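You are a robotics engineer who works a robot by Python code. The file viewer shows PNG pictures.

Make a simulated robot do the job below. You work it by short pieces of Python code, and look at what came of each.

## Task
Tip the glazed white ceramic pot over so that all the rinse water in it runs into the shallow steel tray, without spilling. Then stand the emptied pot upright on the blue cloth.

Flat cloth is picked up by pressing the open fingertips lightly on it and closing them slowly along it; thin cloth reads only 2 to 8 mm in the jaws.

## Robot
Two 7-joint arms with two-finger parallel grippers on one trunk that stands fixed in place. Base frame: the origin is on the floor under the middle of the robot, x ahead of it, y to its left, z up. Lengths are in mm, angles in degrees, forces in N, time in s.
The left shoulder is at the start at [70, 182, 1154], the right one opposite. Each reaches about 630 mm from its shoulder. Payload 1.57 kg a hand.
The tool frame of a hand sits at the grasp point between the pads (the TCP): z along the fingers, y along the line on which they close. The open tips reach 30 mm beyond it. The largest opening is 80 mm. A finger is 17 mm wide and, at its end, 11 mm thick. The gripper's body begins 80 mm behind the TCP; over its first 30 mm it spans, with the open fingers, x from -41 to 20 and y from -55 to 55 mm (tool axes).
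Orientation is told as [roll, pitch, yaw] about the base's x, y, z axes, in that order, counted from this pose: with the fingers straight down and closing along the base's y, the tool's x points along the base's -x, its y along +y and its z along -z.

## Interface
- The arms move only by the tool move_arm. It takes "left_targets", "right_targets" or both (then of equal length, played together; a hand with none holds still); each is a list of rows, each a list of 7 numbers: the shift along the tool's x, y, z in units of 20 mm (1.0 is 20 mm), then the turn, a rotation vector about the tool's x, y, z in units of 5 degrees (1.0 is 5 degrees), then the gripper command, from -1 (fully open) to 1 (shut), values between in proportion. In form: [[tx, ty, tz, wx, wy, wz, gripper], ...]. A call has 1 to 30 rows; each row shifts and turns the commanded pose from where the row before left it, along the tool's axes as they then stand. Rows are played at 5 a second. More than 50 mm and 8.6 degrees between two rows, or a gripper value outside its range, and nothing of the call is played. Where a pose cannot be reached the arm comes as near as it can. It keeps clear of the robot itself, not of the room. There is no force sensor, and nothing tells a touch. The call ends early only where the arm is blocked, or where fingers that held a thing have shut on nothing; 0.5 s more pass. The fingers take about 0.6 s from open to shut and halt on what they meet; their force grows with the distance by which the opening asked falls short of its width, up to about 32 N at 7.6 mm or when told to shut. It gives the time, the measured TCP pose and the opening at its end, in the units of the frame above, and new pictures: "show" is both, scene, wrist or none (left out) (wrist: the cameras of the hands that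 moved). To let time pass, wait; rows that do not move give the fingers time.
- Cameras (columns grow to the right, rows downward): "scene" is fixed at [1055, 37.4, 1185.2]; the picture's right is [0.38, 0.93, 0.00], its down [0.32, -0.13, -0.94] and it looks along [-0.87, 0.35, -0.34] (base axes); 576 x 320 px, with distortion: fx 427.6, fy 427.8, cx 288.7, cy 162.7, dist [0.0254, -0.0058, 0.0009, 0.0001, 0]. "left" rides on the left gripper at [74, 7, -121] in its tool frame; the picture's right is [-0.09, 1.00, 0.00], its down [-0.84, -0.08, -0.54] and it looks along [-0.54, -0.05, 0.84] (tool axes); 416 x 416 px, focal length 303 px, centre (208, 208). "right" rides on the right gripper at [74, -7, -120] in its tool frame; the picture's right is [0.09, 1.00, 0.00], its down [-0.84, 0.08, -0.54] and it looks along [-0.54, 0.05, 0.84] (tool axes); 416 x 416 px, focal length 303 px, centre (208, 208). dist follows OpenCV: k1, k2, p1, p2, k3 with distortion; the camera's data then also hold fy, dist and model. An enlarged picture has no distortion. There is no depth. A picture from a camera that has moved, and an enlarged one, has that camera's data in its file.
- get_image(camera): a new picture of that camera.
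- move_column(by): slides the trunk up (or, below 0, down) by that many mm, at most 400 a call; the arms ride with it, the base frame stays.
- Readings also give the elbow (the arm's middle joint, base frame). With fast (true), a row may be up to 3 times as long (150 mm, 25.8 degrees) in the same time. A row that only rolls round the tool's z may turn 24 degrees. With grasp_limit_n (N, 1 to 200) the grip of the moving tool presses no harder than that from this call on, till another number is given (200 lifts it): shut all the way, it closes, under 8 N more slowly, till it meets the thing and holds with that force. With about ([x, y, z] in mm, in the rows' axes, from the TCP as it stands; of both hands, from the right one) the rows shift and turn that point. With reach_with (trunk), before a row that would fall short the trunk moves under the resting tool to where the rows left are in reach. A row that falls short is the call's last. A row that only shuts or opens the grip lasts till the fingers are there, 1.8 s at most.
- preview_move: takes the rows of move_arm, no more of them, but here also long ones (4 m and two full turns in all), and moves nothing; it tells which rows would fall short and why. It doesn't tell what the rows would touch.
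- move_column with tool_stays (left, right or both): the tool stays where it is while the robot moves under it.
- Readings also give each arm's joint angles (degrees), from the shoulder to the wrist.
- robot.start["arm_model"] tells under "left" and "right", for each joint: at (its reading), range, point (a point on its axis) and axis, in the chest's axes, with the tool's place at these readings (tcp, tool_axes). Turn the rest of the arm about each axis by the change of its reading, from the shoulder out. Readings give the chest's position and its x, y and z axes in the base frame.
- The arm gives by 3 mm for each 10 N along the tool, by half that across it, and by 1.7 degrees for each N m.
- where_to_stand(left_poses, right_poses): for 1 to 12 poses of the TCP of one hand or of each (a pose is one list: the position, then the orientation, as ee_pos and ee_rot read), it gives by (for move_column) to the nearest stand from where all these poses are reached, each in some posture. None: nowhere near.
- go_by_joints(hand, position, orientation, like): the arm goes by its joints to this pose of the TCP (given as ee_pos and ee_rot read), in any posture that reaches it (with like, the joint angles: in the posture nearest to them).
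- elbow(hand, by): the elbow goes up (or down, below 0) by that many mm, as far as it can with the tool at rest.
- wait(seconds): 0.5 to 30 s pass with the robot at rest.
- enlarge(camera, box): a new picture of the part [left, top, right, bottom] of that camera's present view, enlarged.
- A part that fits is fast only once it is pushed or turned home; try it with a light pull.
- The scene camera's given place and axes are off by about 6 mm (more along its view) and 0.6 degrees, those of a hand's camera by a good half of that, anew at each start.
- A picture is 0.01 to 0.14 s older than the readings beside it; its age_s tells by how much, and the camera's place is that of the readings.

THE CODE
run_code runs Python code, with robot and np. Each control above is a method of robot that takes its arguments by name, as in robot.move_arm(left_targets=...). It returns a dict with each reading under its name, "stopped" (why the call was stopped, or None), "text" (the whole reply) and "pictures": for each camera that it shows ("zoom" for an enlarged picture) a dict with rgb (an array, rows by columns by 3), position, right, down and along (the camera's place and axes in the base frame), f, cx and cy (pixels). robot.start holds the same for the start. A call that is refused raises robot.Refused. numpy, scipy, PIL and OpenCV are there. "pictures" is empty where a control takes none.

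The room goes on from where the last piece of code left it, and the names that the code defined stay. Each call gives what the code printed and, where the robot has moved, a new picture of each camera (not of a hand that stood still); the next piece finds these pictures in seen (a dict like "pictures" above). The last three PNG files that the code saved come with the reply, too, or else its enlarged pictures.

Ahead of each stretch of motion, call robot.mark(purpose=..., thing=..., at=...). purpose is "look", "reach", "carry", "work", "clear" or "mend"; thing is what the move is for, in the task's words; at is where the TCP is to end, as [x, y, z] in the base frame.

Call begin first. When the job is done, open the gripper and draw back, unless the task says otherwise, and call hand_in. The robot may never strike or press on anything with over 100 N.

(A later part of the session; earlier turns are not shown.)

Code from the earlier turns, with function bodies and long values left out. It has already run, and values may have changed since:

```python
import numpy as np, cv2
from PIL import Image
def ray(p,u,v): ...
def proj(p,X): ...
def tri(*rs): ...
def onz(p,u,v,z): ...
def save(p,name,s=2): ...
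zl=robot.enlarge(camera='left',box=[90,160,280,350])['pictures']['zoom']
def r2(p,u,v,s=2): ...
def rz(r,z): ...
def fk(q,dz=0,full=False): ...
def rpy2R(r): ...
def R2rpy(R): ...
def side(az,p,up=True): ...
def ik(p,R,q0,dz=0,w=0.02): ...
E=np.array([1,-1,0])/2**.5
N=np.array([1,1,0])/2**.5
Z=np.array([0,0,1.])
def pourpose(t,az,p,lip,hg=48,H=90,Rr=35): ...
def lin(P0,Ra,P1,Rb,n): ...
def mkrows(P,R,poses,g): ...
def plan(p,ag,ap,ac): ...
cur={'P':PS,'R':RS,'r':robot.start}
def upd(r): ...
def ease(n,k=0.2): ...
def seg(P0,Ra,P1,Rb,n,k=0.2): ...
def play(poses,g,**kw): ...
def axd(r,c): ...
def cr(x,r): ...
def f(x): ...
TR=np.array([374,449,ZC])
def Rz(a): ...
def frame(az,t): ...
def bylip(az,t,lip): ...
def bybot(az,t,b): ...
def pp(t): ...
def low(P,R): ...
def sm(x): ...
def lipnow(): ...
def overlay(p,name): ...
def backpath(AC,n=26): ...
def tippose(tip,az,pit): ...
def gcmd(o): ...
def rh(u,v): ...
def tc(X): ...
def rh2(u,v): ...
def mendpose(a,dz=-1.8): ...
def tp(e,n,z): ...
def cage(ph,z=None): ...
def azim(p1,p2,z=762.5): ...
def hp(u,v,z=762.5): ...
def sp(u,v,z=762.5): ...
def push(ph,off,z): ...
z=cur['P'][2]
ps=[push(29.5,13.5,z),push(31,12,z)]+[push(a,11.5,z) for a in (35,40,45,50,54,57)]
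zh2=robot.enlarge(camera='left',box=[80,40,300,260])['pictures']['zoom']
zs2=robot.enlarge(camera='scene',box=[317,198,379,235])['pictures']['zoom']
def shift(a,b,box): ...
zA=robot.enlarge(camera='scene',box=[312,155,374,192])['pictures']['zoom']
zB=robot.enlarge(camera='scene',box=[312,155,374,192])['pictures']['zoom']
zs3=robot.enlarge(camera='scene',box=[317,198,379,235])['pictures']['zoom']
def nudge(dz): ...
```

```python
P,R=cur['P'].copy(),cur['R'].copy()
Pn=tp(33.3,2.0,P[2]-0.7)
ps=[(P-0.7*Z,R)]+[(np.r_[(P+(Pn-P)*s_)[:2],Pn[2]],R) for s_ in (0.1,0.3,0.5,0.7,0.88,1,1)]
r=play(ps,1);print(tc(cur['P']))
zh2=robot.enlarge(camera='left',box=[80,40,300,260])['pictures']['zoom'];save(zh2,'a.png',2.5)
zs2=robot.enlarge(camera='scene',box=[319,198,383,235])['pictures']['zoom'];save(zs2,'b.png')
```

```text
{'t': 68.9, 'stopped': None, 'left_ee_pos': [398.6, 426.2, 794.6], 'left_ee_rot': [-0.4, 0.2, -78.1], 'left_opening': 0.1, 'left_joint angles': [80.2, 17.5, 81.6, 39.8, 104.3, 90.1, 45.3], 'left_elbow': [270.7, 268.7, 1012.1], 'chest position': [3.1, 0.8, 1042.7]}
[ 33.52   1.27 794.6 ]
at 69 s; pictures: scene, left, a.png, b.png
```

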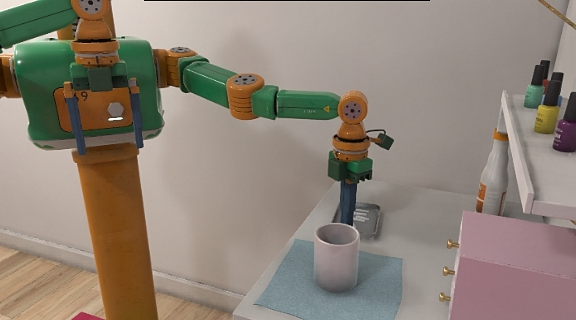

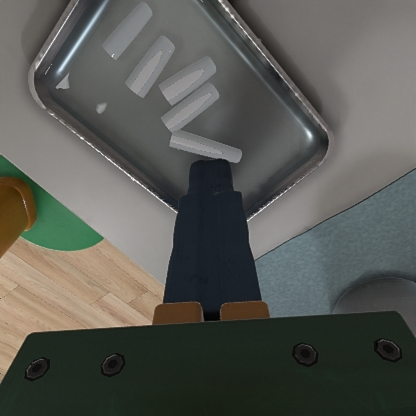

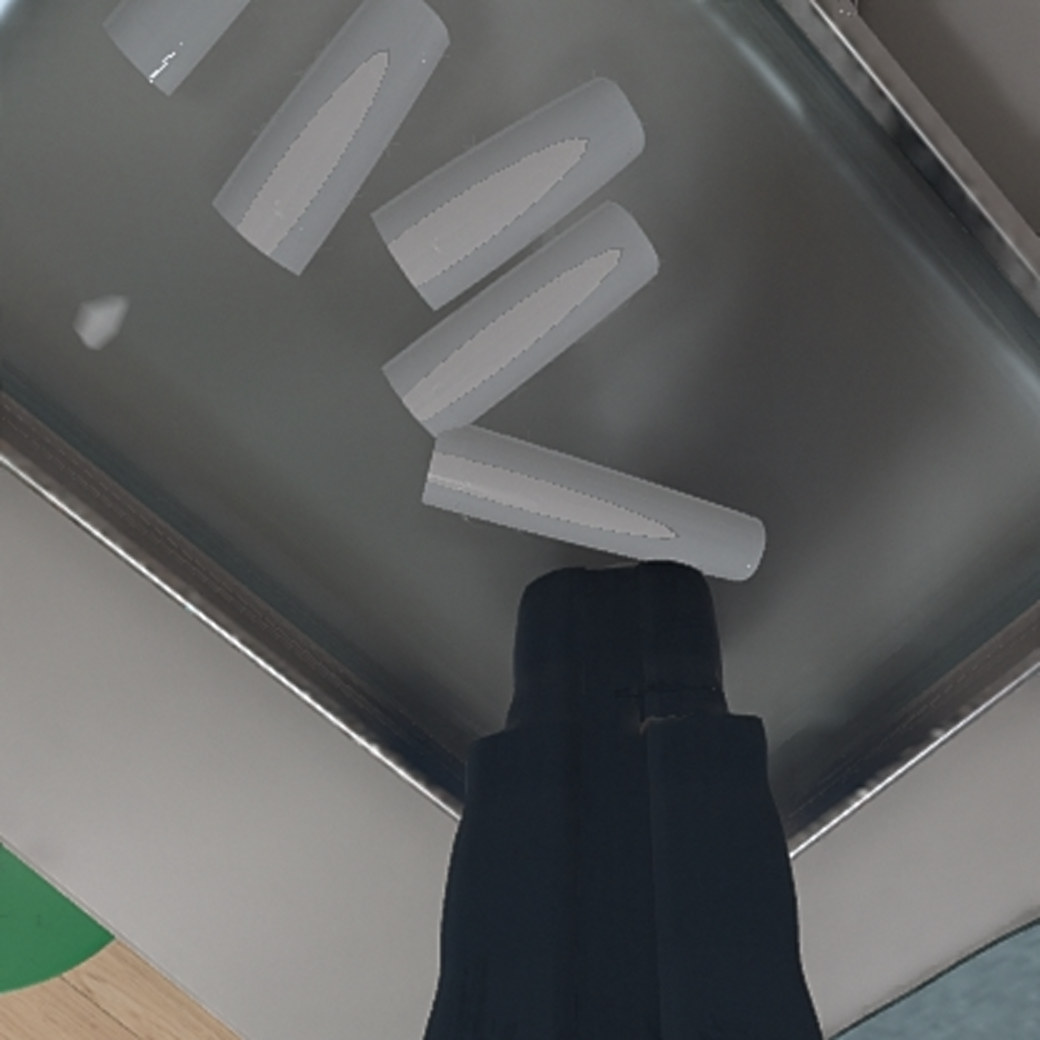

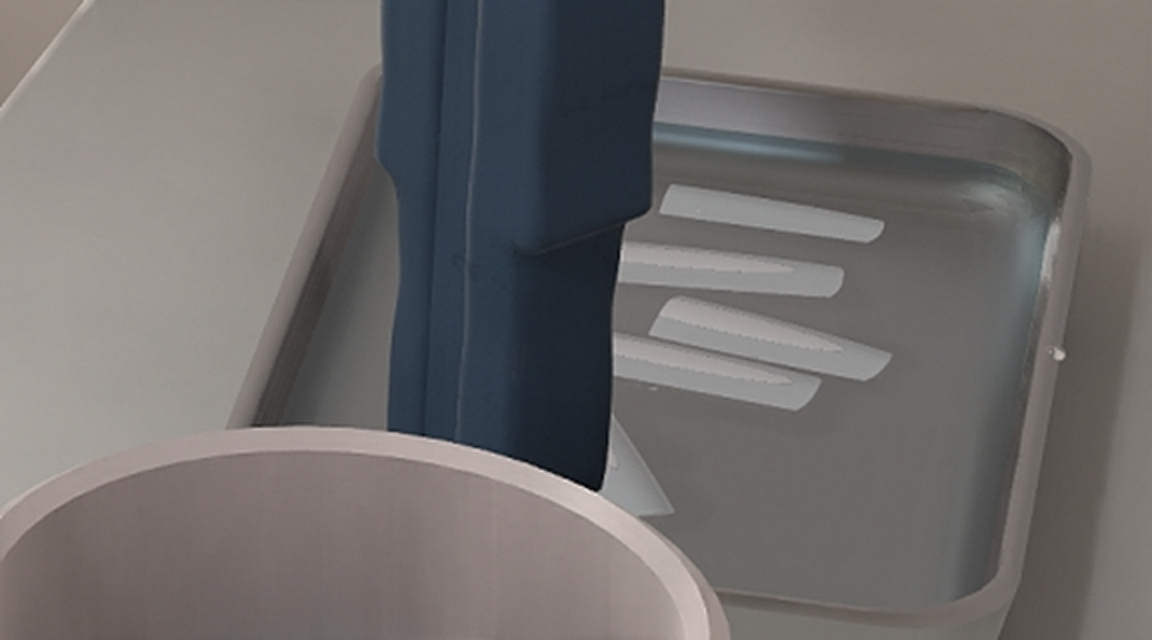

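```python
P,R=cur['P'].copy(),cur['R'].copy()
ps=[(P-1.2*Z,R)]*2+[(P-1.2*Z+(-19*N+2*E)*s_,R) for s_ in ease(9,0.3)]+[(P-1.2*Z-19*N+2*E,R)]
robot.mark(purpose='mend',thing='shallow steel tray, back to its place',at=[float(x) for x in ps[-1][0]])
r=play(ps,1);print(tc(cur['P']))
zh2=robot.enlarge(camera='left',box=[80,40,300,260])['pictures']['zoom'];save(zh2,'a.png',2.5)
zs2=robot.enlarge(camera='scene',box=[315,198,375,235])['pictures']['zoom'];save(zs2,'b.png')
```

```text
{'t': 71.3, 'stopped': None, 'left_ee_pos': [386.4, 412.4, 793.8], 'left_ee_rot': [-0.4, 0.2, -78.1], 'left_opening': 0.1, 'left_joint angles': [78.7, 8.8, 82.0, 56.7, 104.4, 91.9, 37.4], 'left_elbow': [279.0, 237.2, 1006.7], 'chest position': [3.2, 1.0, 1042.7]}
[ 34.65 -17.11 793.8 ]
at 71 s; pictures: scene, left, a.png, b.png
```

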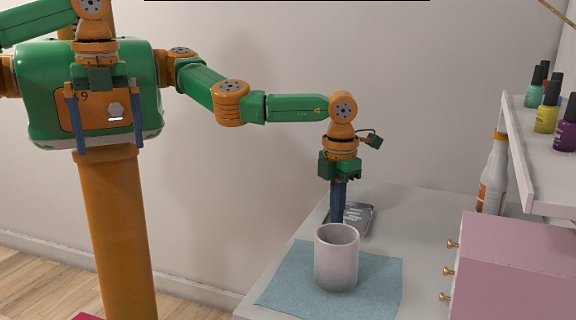

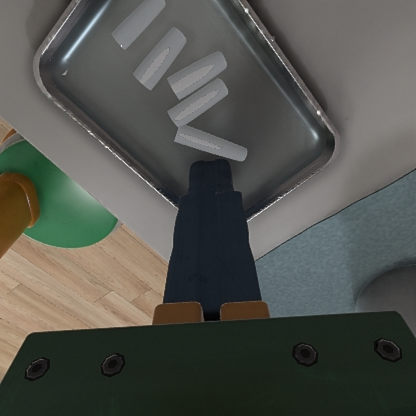

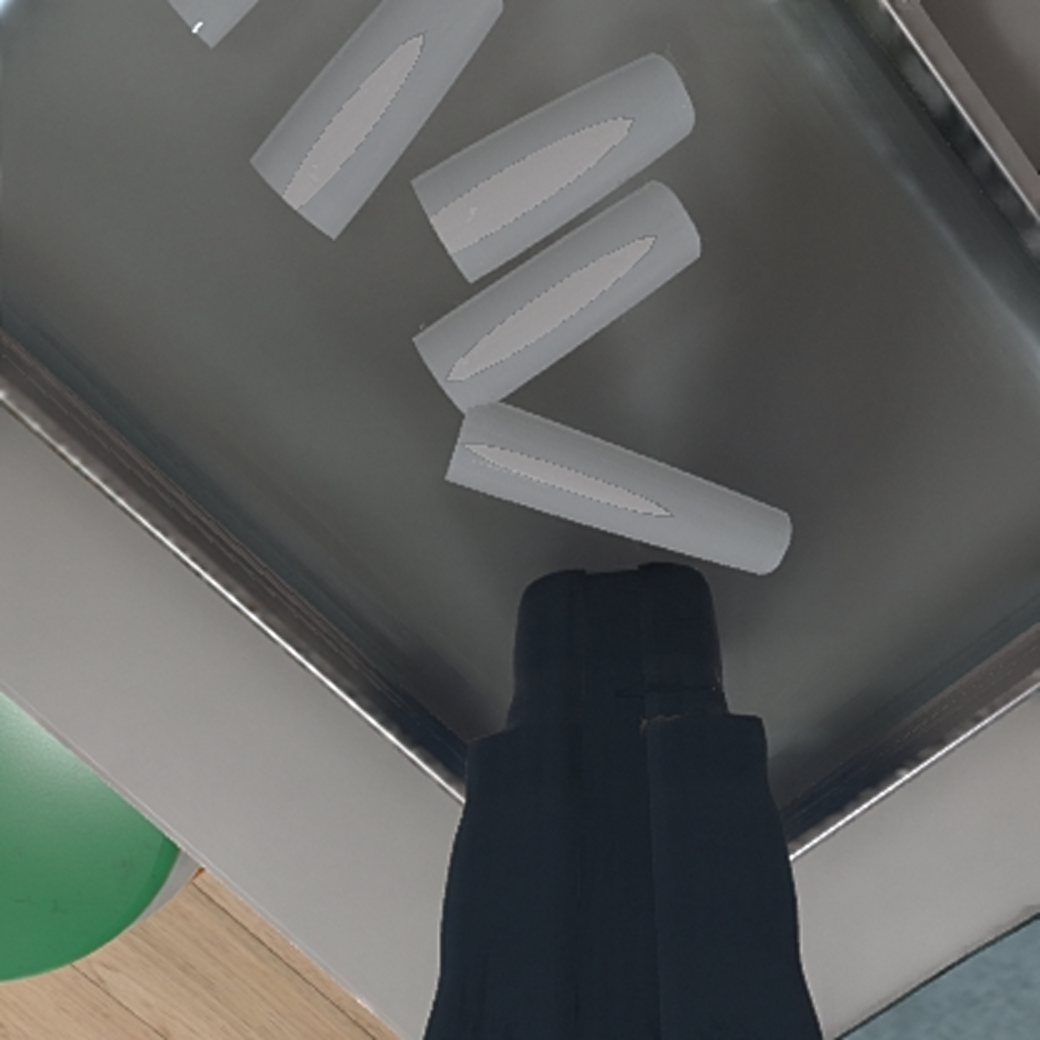

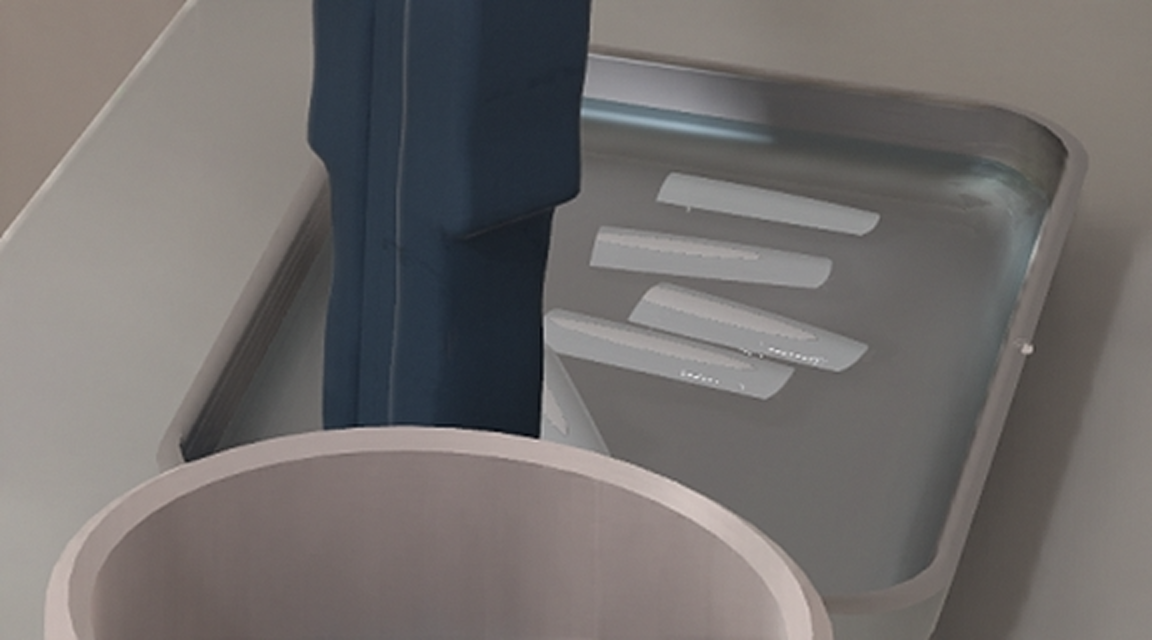

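```python
w1,w2,n1,n2=hp(470,396),hp(446,478),hp(788,513),hp(768,574)
u=(n1+n2-w1-w2);u/=np.linalg.norm(u);print(w1,w2,n1,n2,np.degrees(np.arctan2(u[1],u[0]))-45)
v=np.array([-u[1],u[0]])
P,R=cur['P'].copy(),cur['R'].copy()
PV=tp(*((w1+w2)/2+3*u),0);PA=P+1.2*Z+tp(*(3.5*u+1.2*v),0)-tp(0,0,0);RA=R.copy()
def swing(a): return PV+Rz(a)@(PA-PV),Rz(a)@RA
print(robot.preview_move(left_targets=mkrows(P,R,[swing(a) for a in (0,15,30,45,55)],1))['text'])
robot.mark(purpose='mend',thing='nail tip turned by the water in the shallow steel tray',at=[float(x) for x in swing(48)[0]])
ps=[(P+1.2*Z,R)]*2+[swing(a) for a in (0,3,7,11,15,19,22,24)]
r=play(ps,1);print(tc(cur['P']))
zh2=robot.enlarge(camera='left',box=[80,40,300,260])['pictures']['zoom'];save(zh2,'a.png',2.5)
zs2=robot.enlarge(camera='scene',box=[315,198,375,235])['pictures']['zoom'];save(zs2,'b.png')
```

```text
[  3.92 -15.23] [  9.11 -23.3 ] [35.69  3.84] [40.33 -2.11] -12.417822055047388
every row is in reach
{'t': 73.8, 'stopped': None, 'left_ee_pos': [395.8, 423.0, 795.1], 'left_ee_rot': [-0.1, 0.0, -53.9], 'left_opening': 0.1, 'left_joint angles': [80.5, 14.2, 83.4, 46.7, 103.0, 90.0, 65.8], 'left_elbow': [275.2, 255.8, 1008.2], 'chest position': [3.3, 0.8, 1042.7]}
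[ 33.8   -2.97 795.1 ]
at 74 s; pictures: scene, left, a.png, b.png
```

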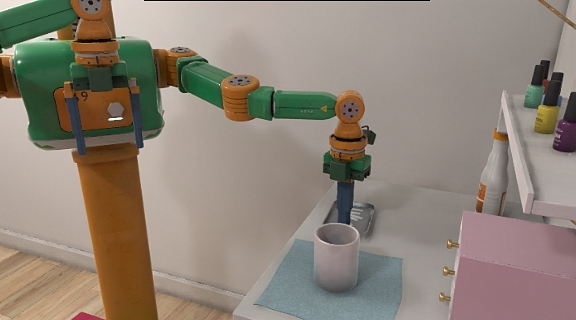

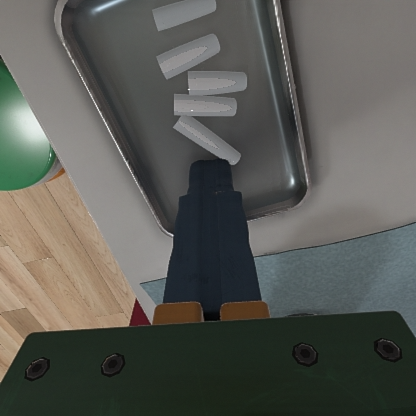

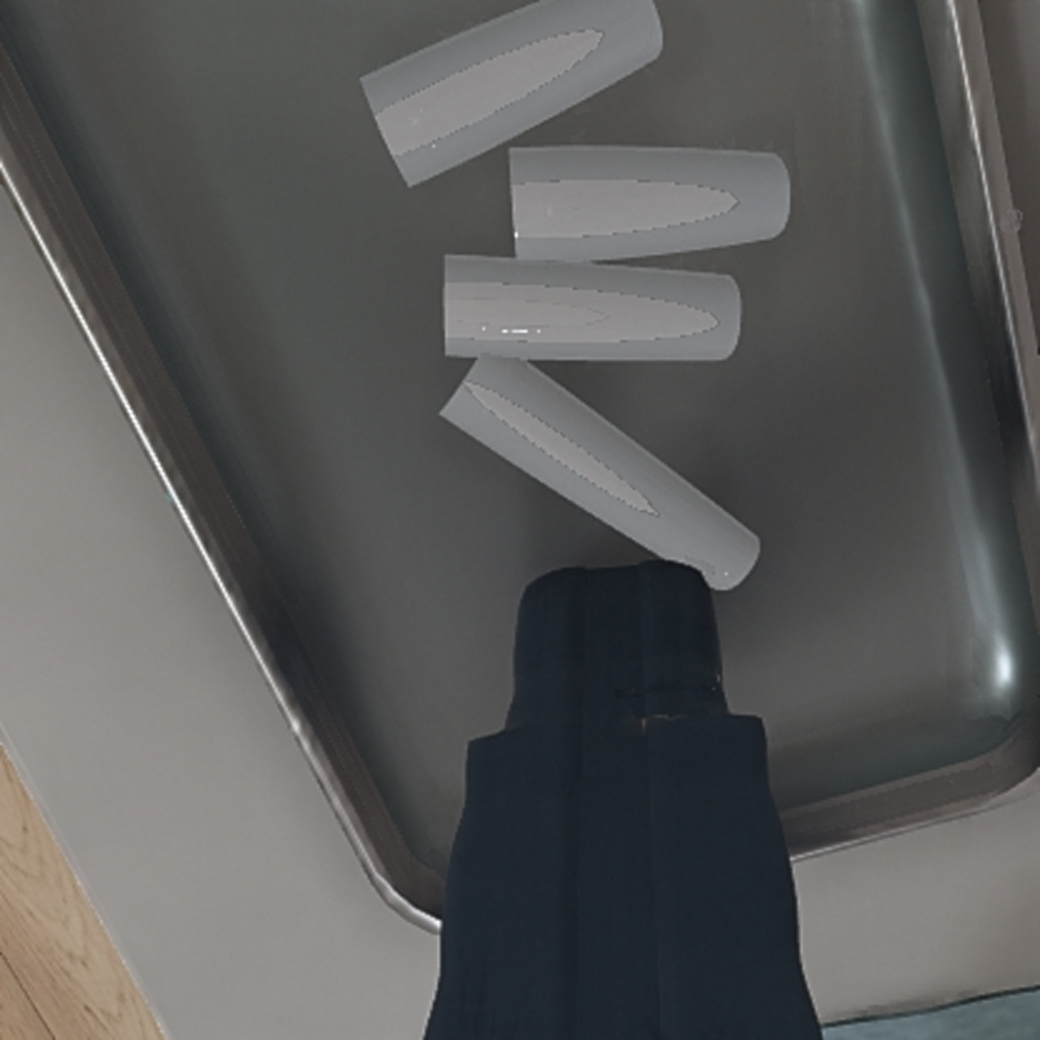

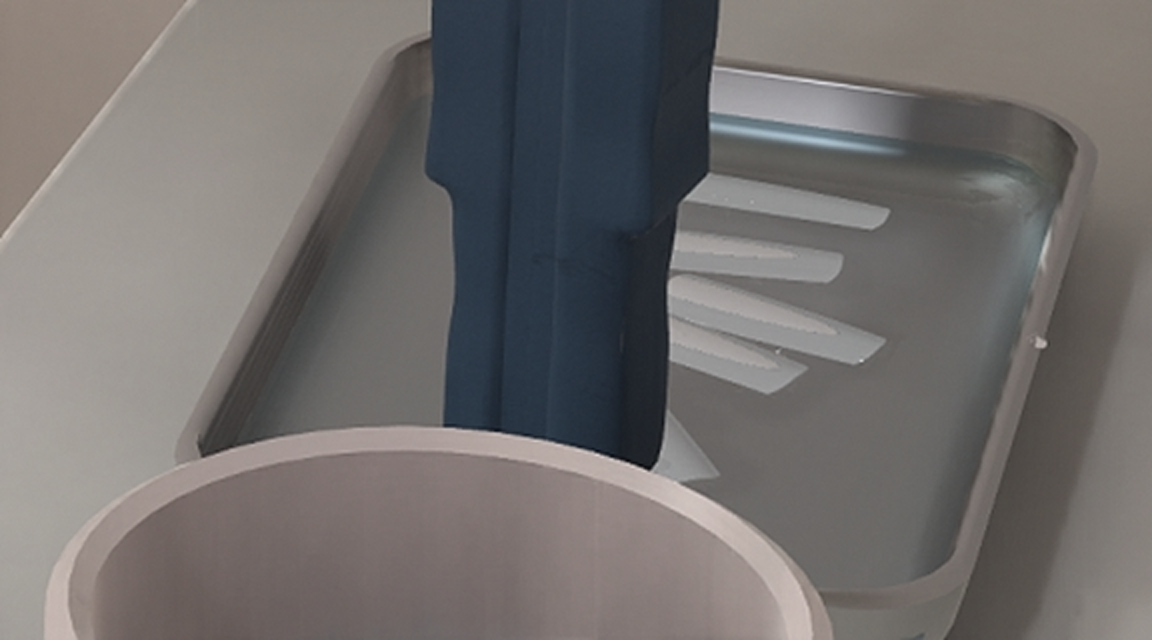

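```python
w2,n1,n2,wc=hp(440,413),hp(759,540),hp(728,591),hp(464,378,764)
print('tip',w2,wc,n1,n2,azim((468,383),(658,514),764.3)[0])
print('4th',hp(445,255),hp(445,355),hp(733,276),hp(733,359),azim((445,305),(735,318))[0])
print('3rd',azim((513,204),(785,194))[0],'2nd',azim((385,132),(657,20))[0])
print('tray wall',azim((380,850),(0,55),764),azim((1020,560),(920,0),764))
print('end wall',hp(780,812,764),hp(1000,748,764))
print(tc(cur['P']),[tc(cur['P']+cur['R']@[8.5,y,30])[:2] for y in (-11,11)])
```

```text
tip [  5.77 -17.06] [  2.37 -13.15] [28.73 13.75] [34.1   9.05] -4.8
4th [ -9.78 -11.55] [ -0.07 -14.64] [-0.53 16.62] [ 7.83 14.94] 28.3
3rd 32.8 2nd 50.9
tray wall (np.float64(137.8), array([ 58.46, -40.25, 764.  ]), array([-37.36, -45.01, 764.  ])) (np.float64(138.7), array([ 37.99,  43.7 , 764.  ]), array([-20.65,  39.86, 764.  ]))
end wall [65.04  9.38] [62.33 37.42]
[ 33.8   -2.97 795.1 ] [array([ 23.69, -12.57]), array([27.1 ,  9.16])]
at 74 s; pictures: none, as the robot has not moved
```

```python
P,R=cur['P'].copy(),cur['R'].copy()
phx=np.degrees(np.arctan2(R[1,0],R[0,0]))+45;print(phx)
Pn=tp(26.6,5.8,P[2]-0.25);da=40-phx
ps=[(P+2.5*Z+1.5*E,R)]
es=ease(18,0.13)
for i,s_ in enumerate(es): ps.append((P+(Pn-P)*s_+(6 if i<16 else 5)*Z,Rz(da*s_)@R))
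Rn=ps[-1][1];ps+=[(Pn+h*Z,Rn) for h in (3,1.2,0,0)]
gs=[1,1]+[gcmd(12.5)]*(len(ps)-2)
pv=robot.preview_move(left_targets=mkrows(P,R,ps,gs))['text'];print(pv)
if pv.startswith('every'):
    r=play(ps,gs);print(tc(cur['P']))
    zh2=robot.enlarge(camera='left',box=[110,80,300,270])['pictures']['zoom'];save(zh2,'a.png',2.5)
    zs2=robot.enlarge(camera='scene',box=[315,198,375,235])['pictures']['zoom'];save(zs2,'b.png')
```

```text
171.1
every row is in reach
{'t': 79.0, 'stopped': None, 'left_ee_pos': [397.0, 433.9, 794.4], 'left_ee_rot': [0.1, -0.5, 175.1], 'left_opening': 12.2, 'left_joint angles': [77.8, 20.6, 74.7, 36.7, 112.3, 92.4, -60.2], 'left_elbow': [266.0, 276.3, 1010.4], 'chest position': [3.4, 1.3, 1043.2]}
[ 26.94   5.59 794.4 ]
at 79 s; pictures: scene, left, a.png, b.png
```

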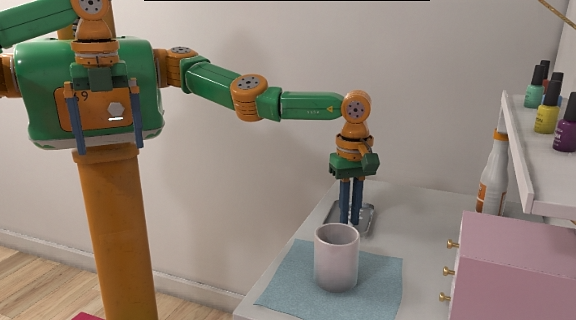

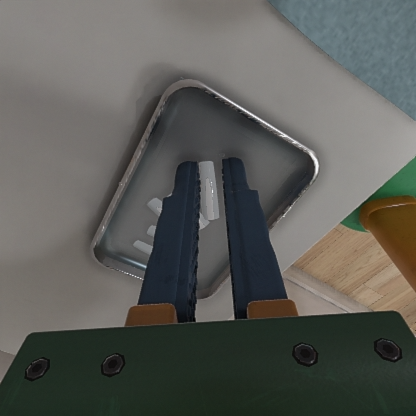

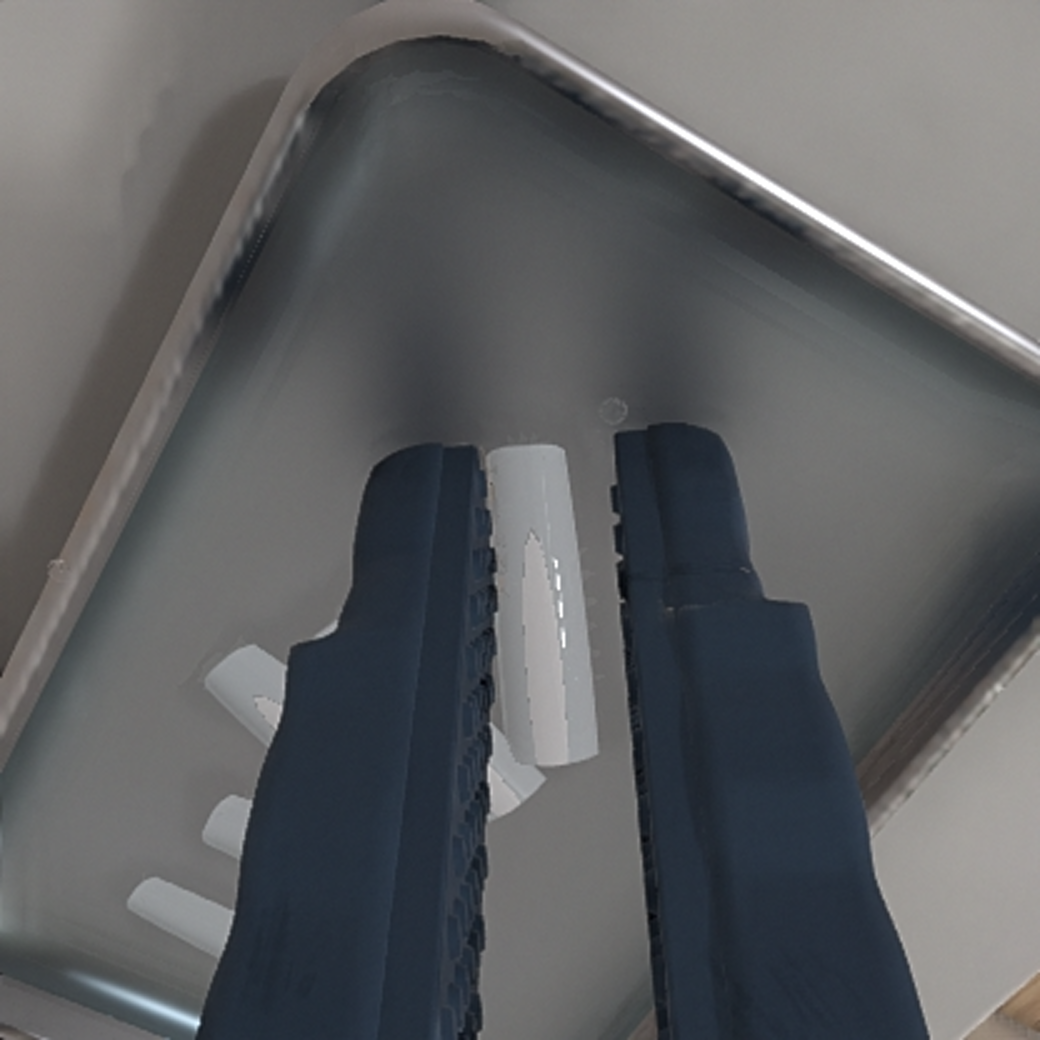

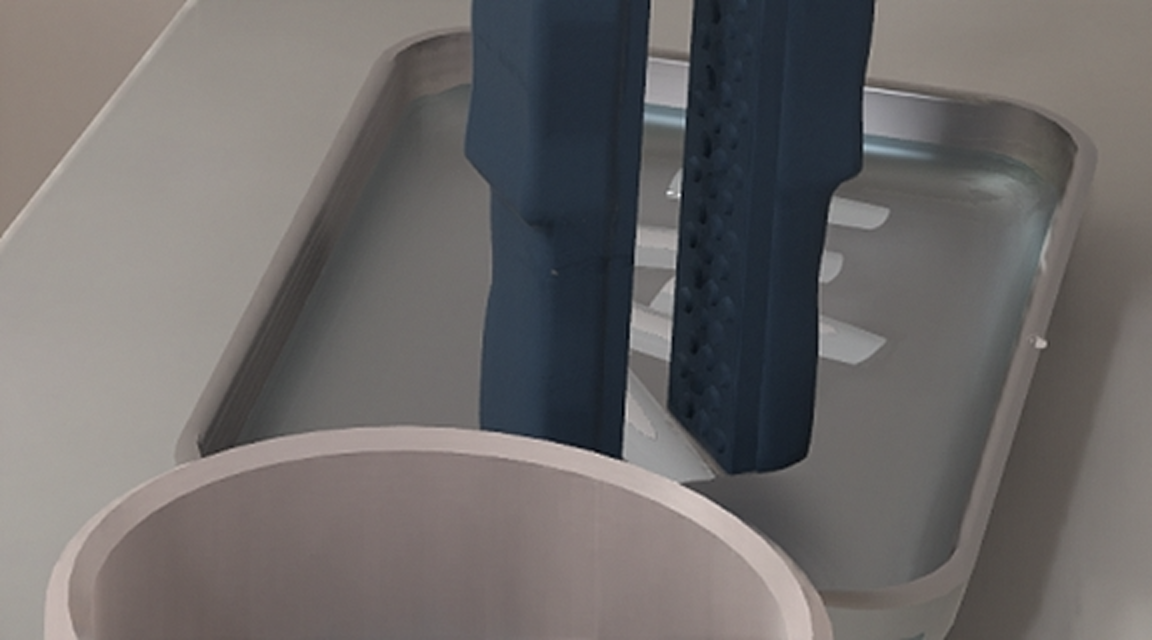

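```python
P,R=cur['P'].copy(),cur['R'].copy()
ps=[(P+(9*E-9.5*N)*s_,Rz(18*s_)@R) for s_ in list(ease(9,0.25))+[1]]
r=play(ps,gcmd(12.5));print(tc(cur['P']))
zh2=robot.enlarge(camera='left',box=[110,80,300,270])['pictures']['zoom'];save(zh2,'a.png',2.5)
zs2=robot.enlarge(camera='scene',box=[315,198,375,235])['pictures']['zoom'];save(zs2,'b.png')
```

```text
{'t': 81.1, 'stopped': None, 'left_ee_pos': [395.4, 421.0, 793.9], 'left_ee_rot': [0.1, -0.2, -167.2], 'left_opening': 12.2, 'left_joint angles': [76.9, 14.4, 76.2, 47.1, 110.9, 93.5, -46.5], 'left_elbow': [272.2, 258.2, 1003.2], 'chest position': [3.4, 0.9, 1043.2]}
[ 34.93  -4.67 793.9 ]
at 81 s; pictures: scene, left, a.png, b.png
```

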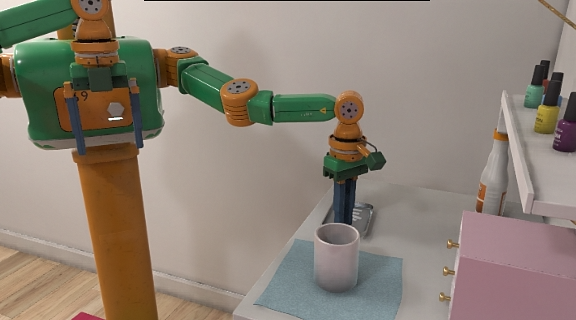

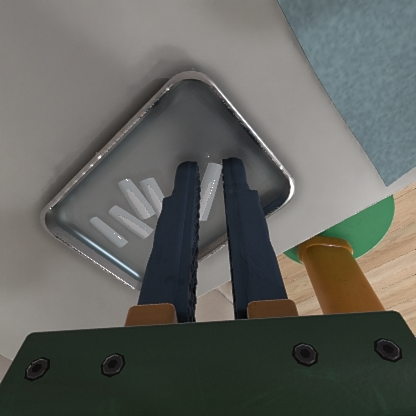

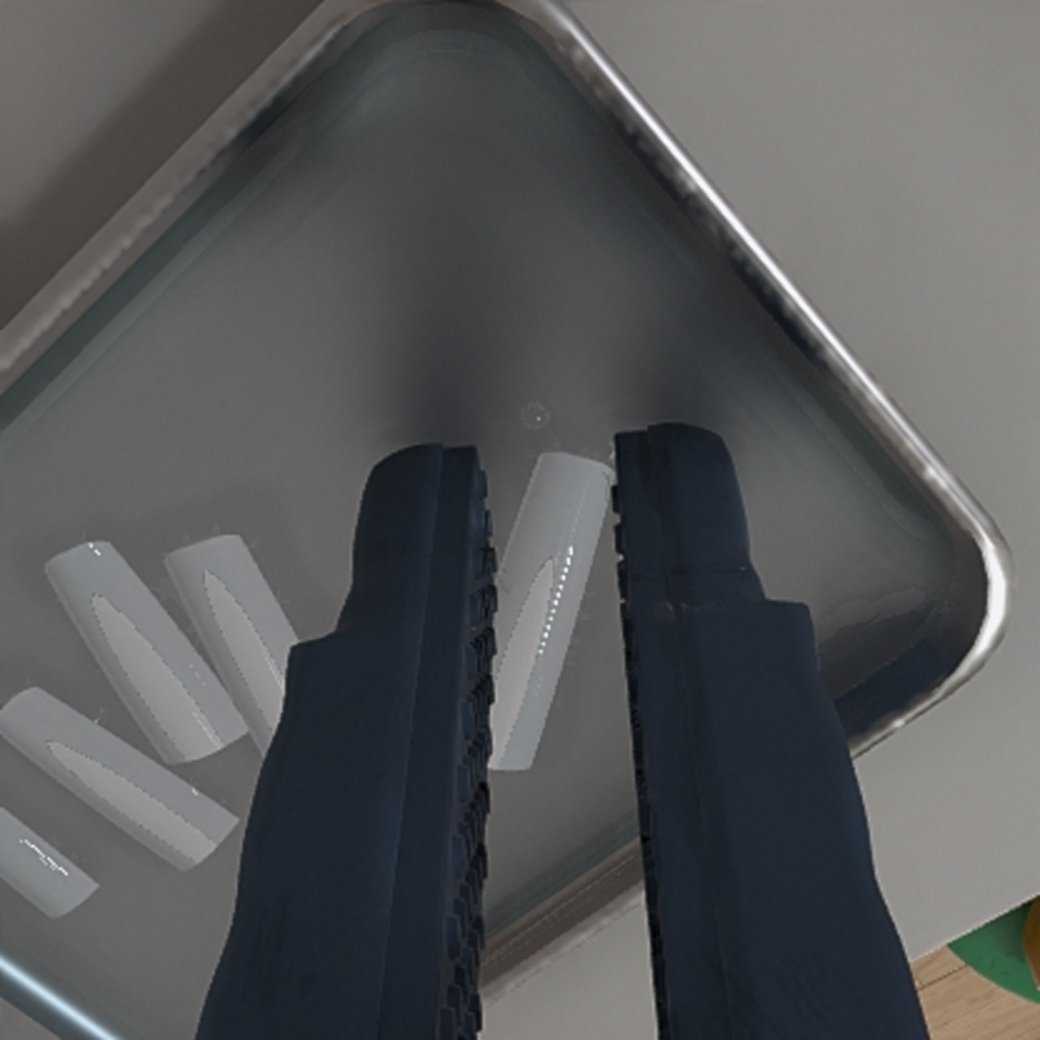

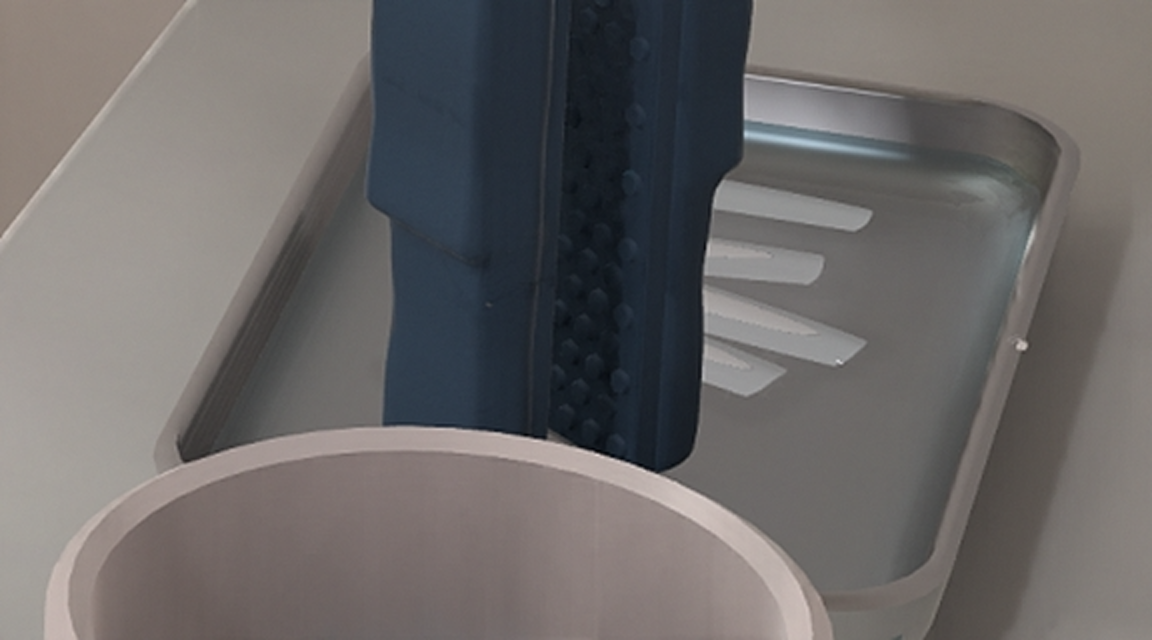

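```python
print(azim((485,768),(577,458))[0])
P,R=cur['P'].copy(),cur['R'].copy()
Pn=P-7.8*E-6.3*N
ps=[(P+(Pn-P)*s_,Rz(a)@R) for s_,a in ((0.05,-4),(0.25,-8),(0.55,-8),(0.85,-7),(1,-3))]+[(Pn,Rz(a)@R) for a in (1,5,9,13,17,21,25,28,30)]
r=play(ps,gcmd(12.5));print(tc(cur['P']))
zh2=robot.enlarge(camera='left',box=[110,80,300,270])['pictures']['zoom'];save(zh2,'a.png',2.5)
zs2=robot.enlarge(camera='scene',box=[315,198,375,235])['pictures']['zoom'];save(zs2,'b.png')
```

```text
-7.0
{'t': 84.4, 'stopped': None, 'left_ee_pos': [386.7, 422.7, 794.6], 'left_ee_rot': [0.0, -0.5, -137.0], 'left_opening': 12.3, 'left_joint angles': [77.5, 12.6, 79.2, 52.6, 108.0, 93.4, -20.5], 'left_elbow': [273.6, 250.9, 1004.1], 'chest position': [1.6, 1.2, 1043.7]}
[ 27.58  -9.62 794.6 ]
at 84 s; pictures: scene, left, a.png, b.png
```

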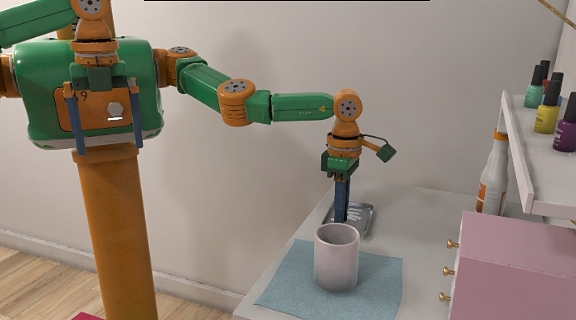

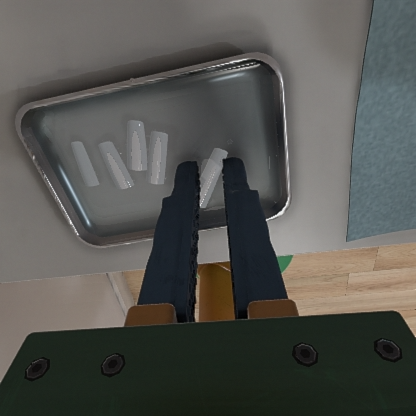

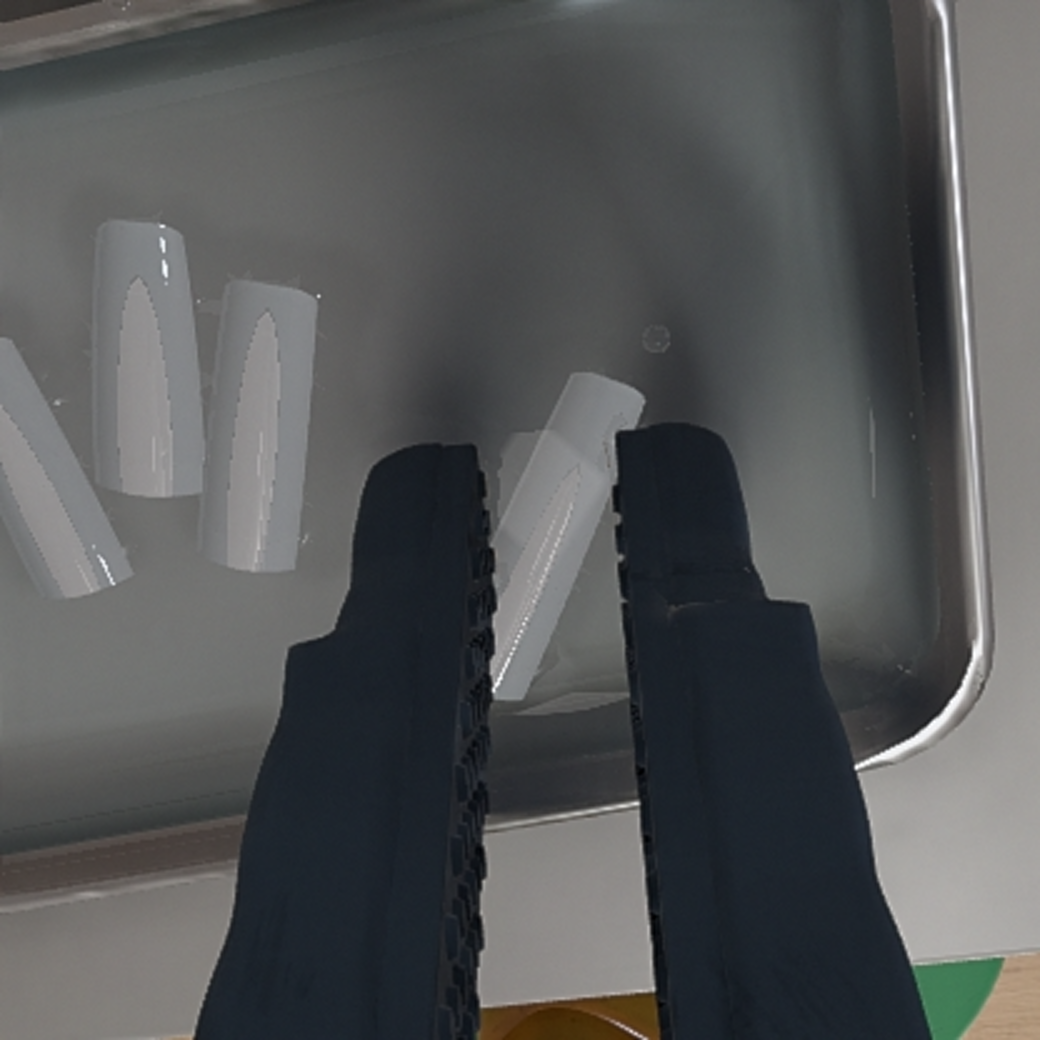

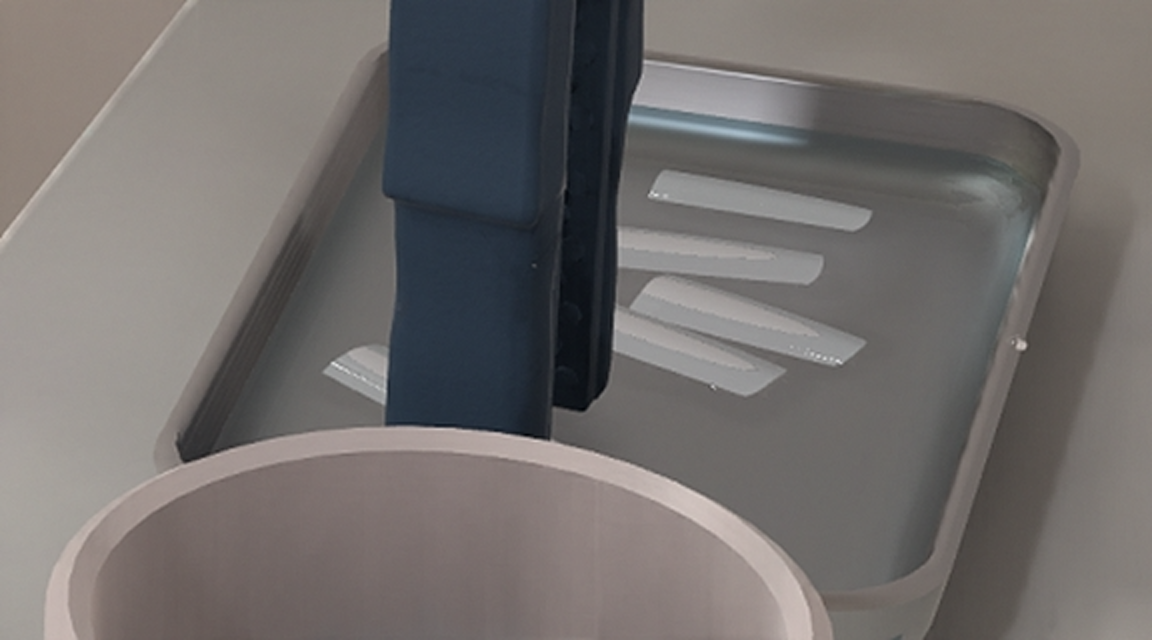

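```python
print(azim((481,693),(612,381))[0],'4th',azim((247,564),(274,287))[0],'3rd',azim((150,488),(139,223))[0])
P,R=cur['P'].copy(),cur['R'].copy()
ps=[(P-0.2*Z,Rz(a)@R) for a in (1.5,5,9,13,17,21,24,26)]
r=play(ps,gcmd(12.5));print(tc(cur['P']))
zh2=robot.enlarge(camera='left',box=[70,60,290,280])['pictures']['zoom'];save(zh2,'a.png',2.5)
zs2=robot.enlarge(camera='scene',box=[315,198,375,235])['pictures']['zoom'];save(zs2,'b.png')
```

```text
17.5 4th 27.5 3rd 32.7
{'t': 86.3, 'stopped': None, 'left_ee_pos': [386.7, 422.6, 794.9], 'left_ee_rot': [-0.1, -0.5, -111.2], 'left_opening': 12.4, 'left_joint angles': [78.6, 12.4, 81.0, 52.5, 105.9, 92.4, 5.1], 'left_elbow': [274.9, 253.3, 1005.6], 'chest position': [1.8, 1.5, 1044.9]}
[ 27.65  -9.69 794.9 ]
at 86 s; pictures: scene, left, a.png, b.png
```

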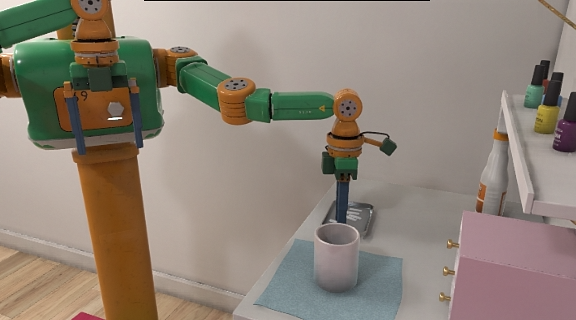

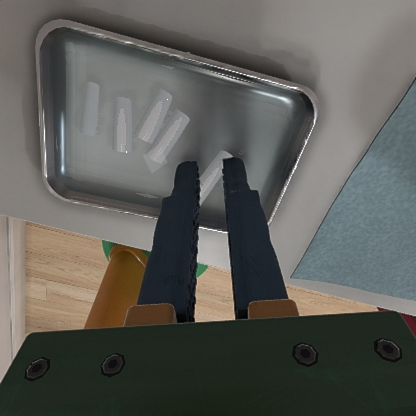

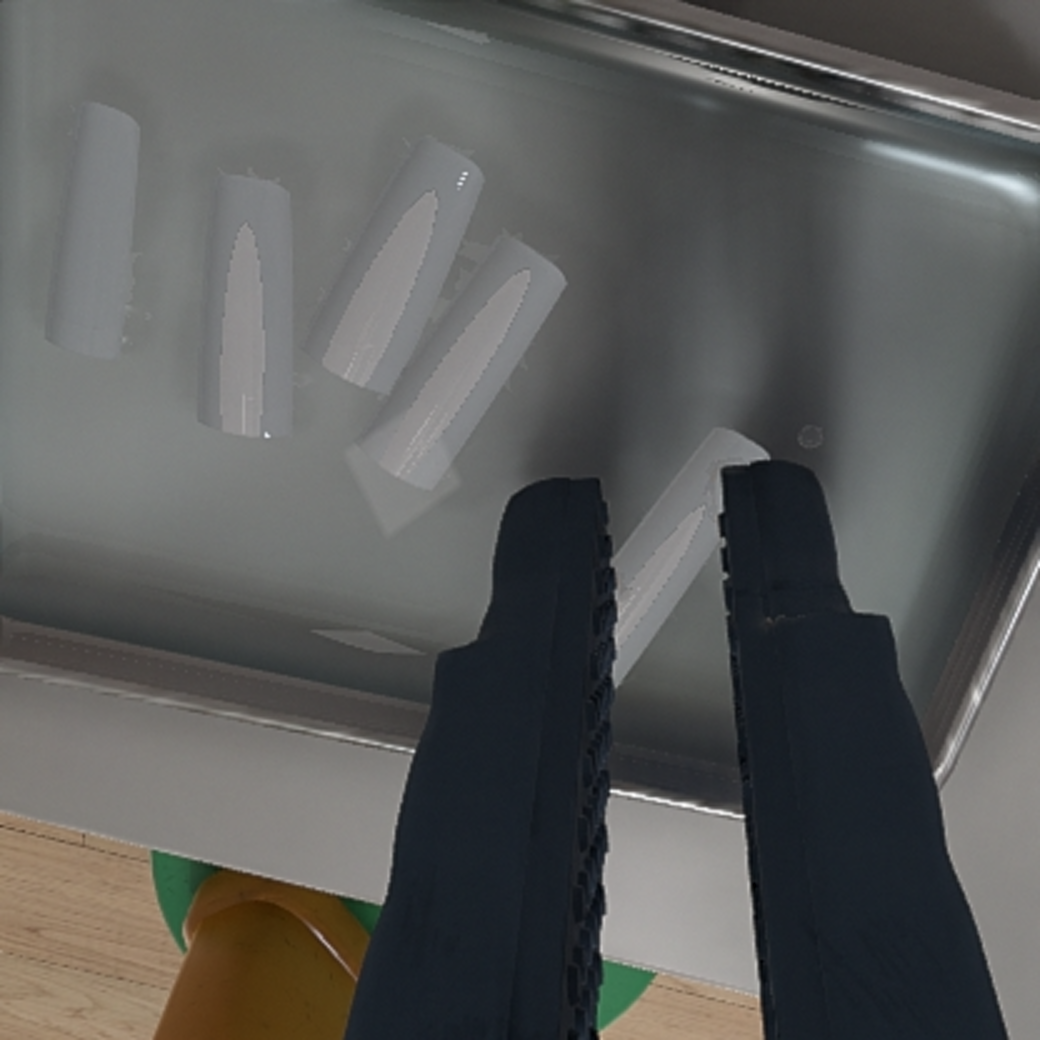

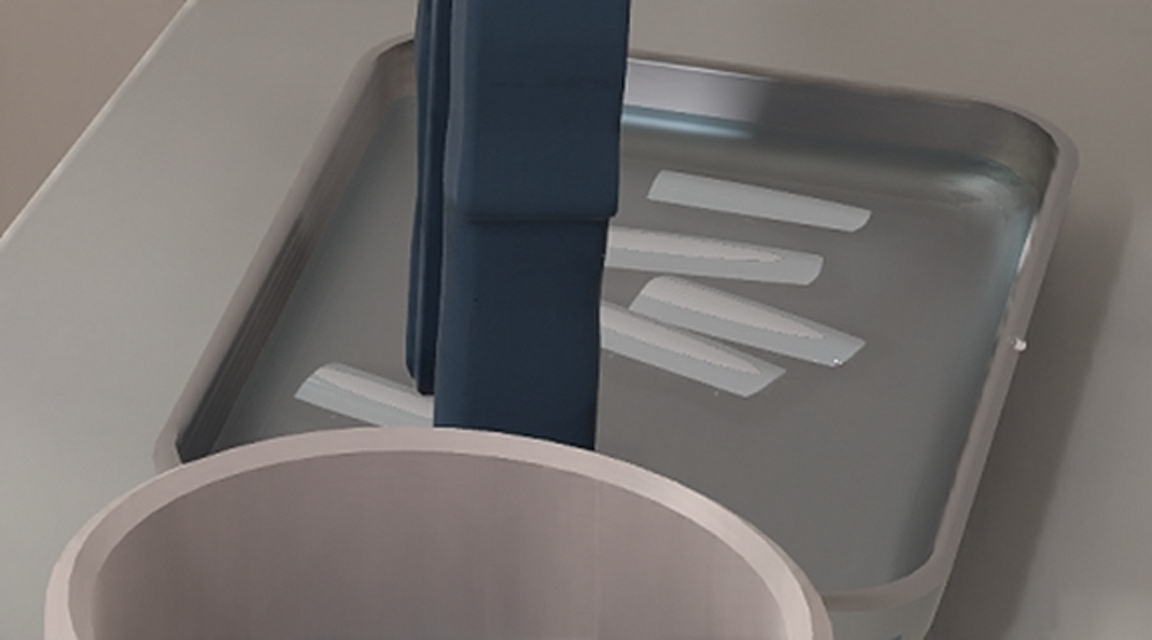

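```python
print('5th',azim((617,553),(714,431))[0],azim((618,684),(720,545))[0],azim((620,618),(706,505),764.3)[0])
print('4th',azim((395,476),(540,254))[0],'3rd',azim((345,380),(460,153))[0],'2nd',azim((243,434),(254,179))[0],'1st',azim((83,355),(110,108))[0])
# rectified top view of the start picture
def rect(p,z=762.5,s=8):
    ee,nn=np.meshgrid(np.arange(-70,70,1/s),np.arange(50,-50,-1/s))
    X=np.array([TR[0],TR[1],z])+ee[...,None]*E+nn[...,None]*N
    uv=proj(p,X.reshape(-1,3)).reshape(*ee.shape,2).astype(np.float32)
    return cv2.remap(np.asarray(p['rgb']),uv[...,0],uv[...,1],cv2.INTER_CUBIC)
im=rect(zl).astype(np.float32);im=np.clip(128+(im-cv2.GaussianBlur(im,(0,0),25))*6,0,255).astype(np.uint8)
Image.fromarray(im).save('a.png');Image.fromarray(rect(zh2)).save('b.png')
```

```text
5th 27.6 31.2 29.5
4th 28.5 3rd 32.4 2nd 52.4 1st 45.6
at 86 s; pictures: a.png, b.png
```

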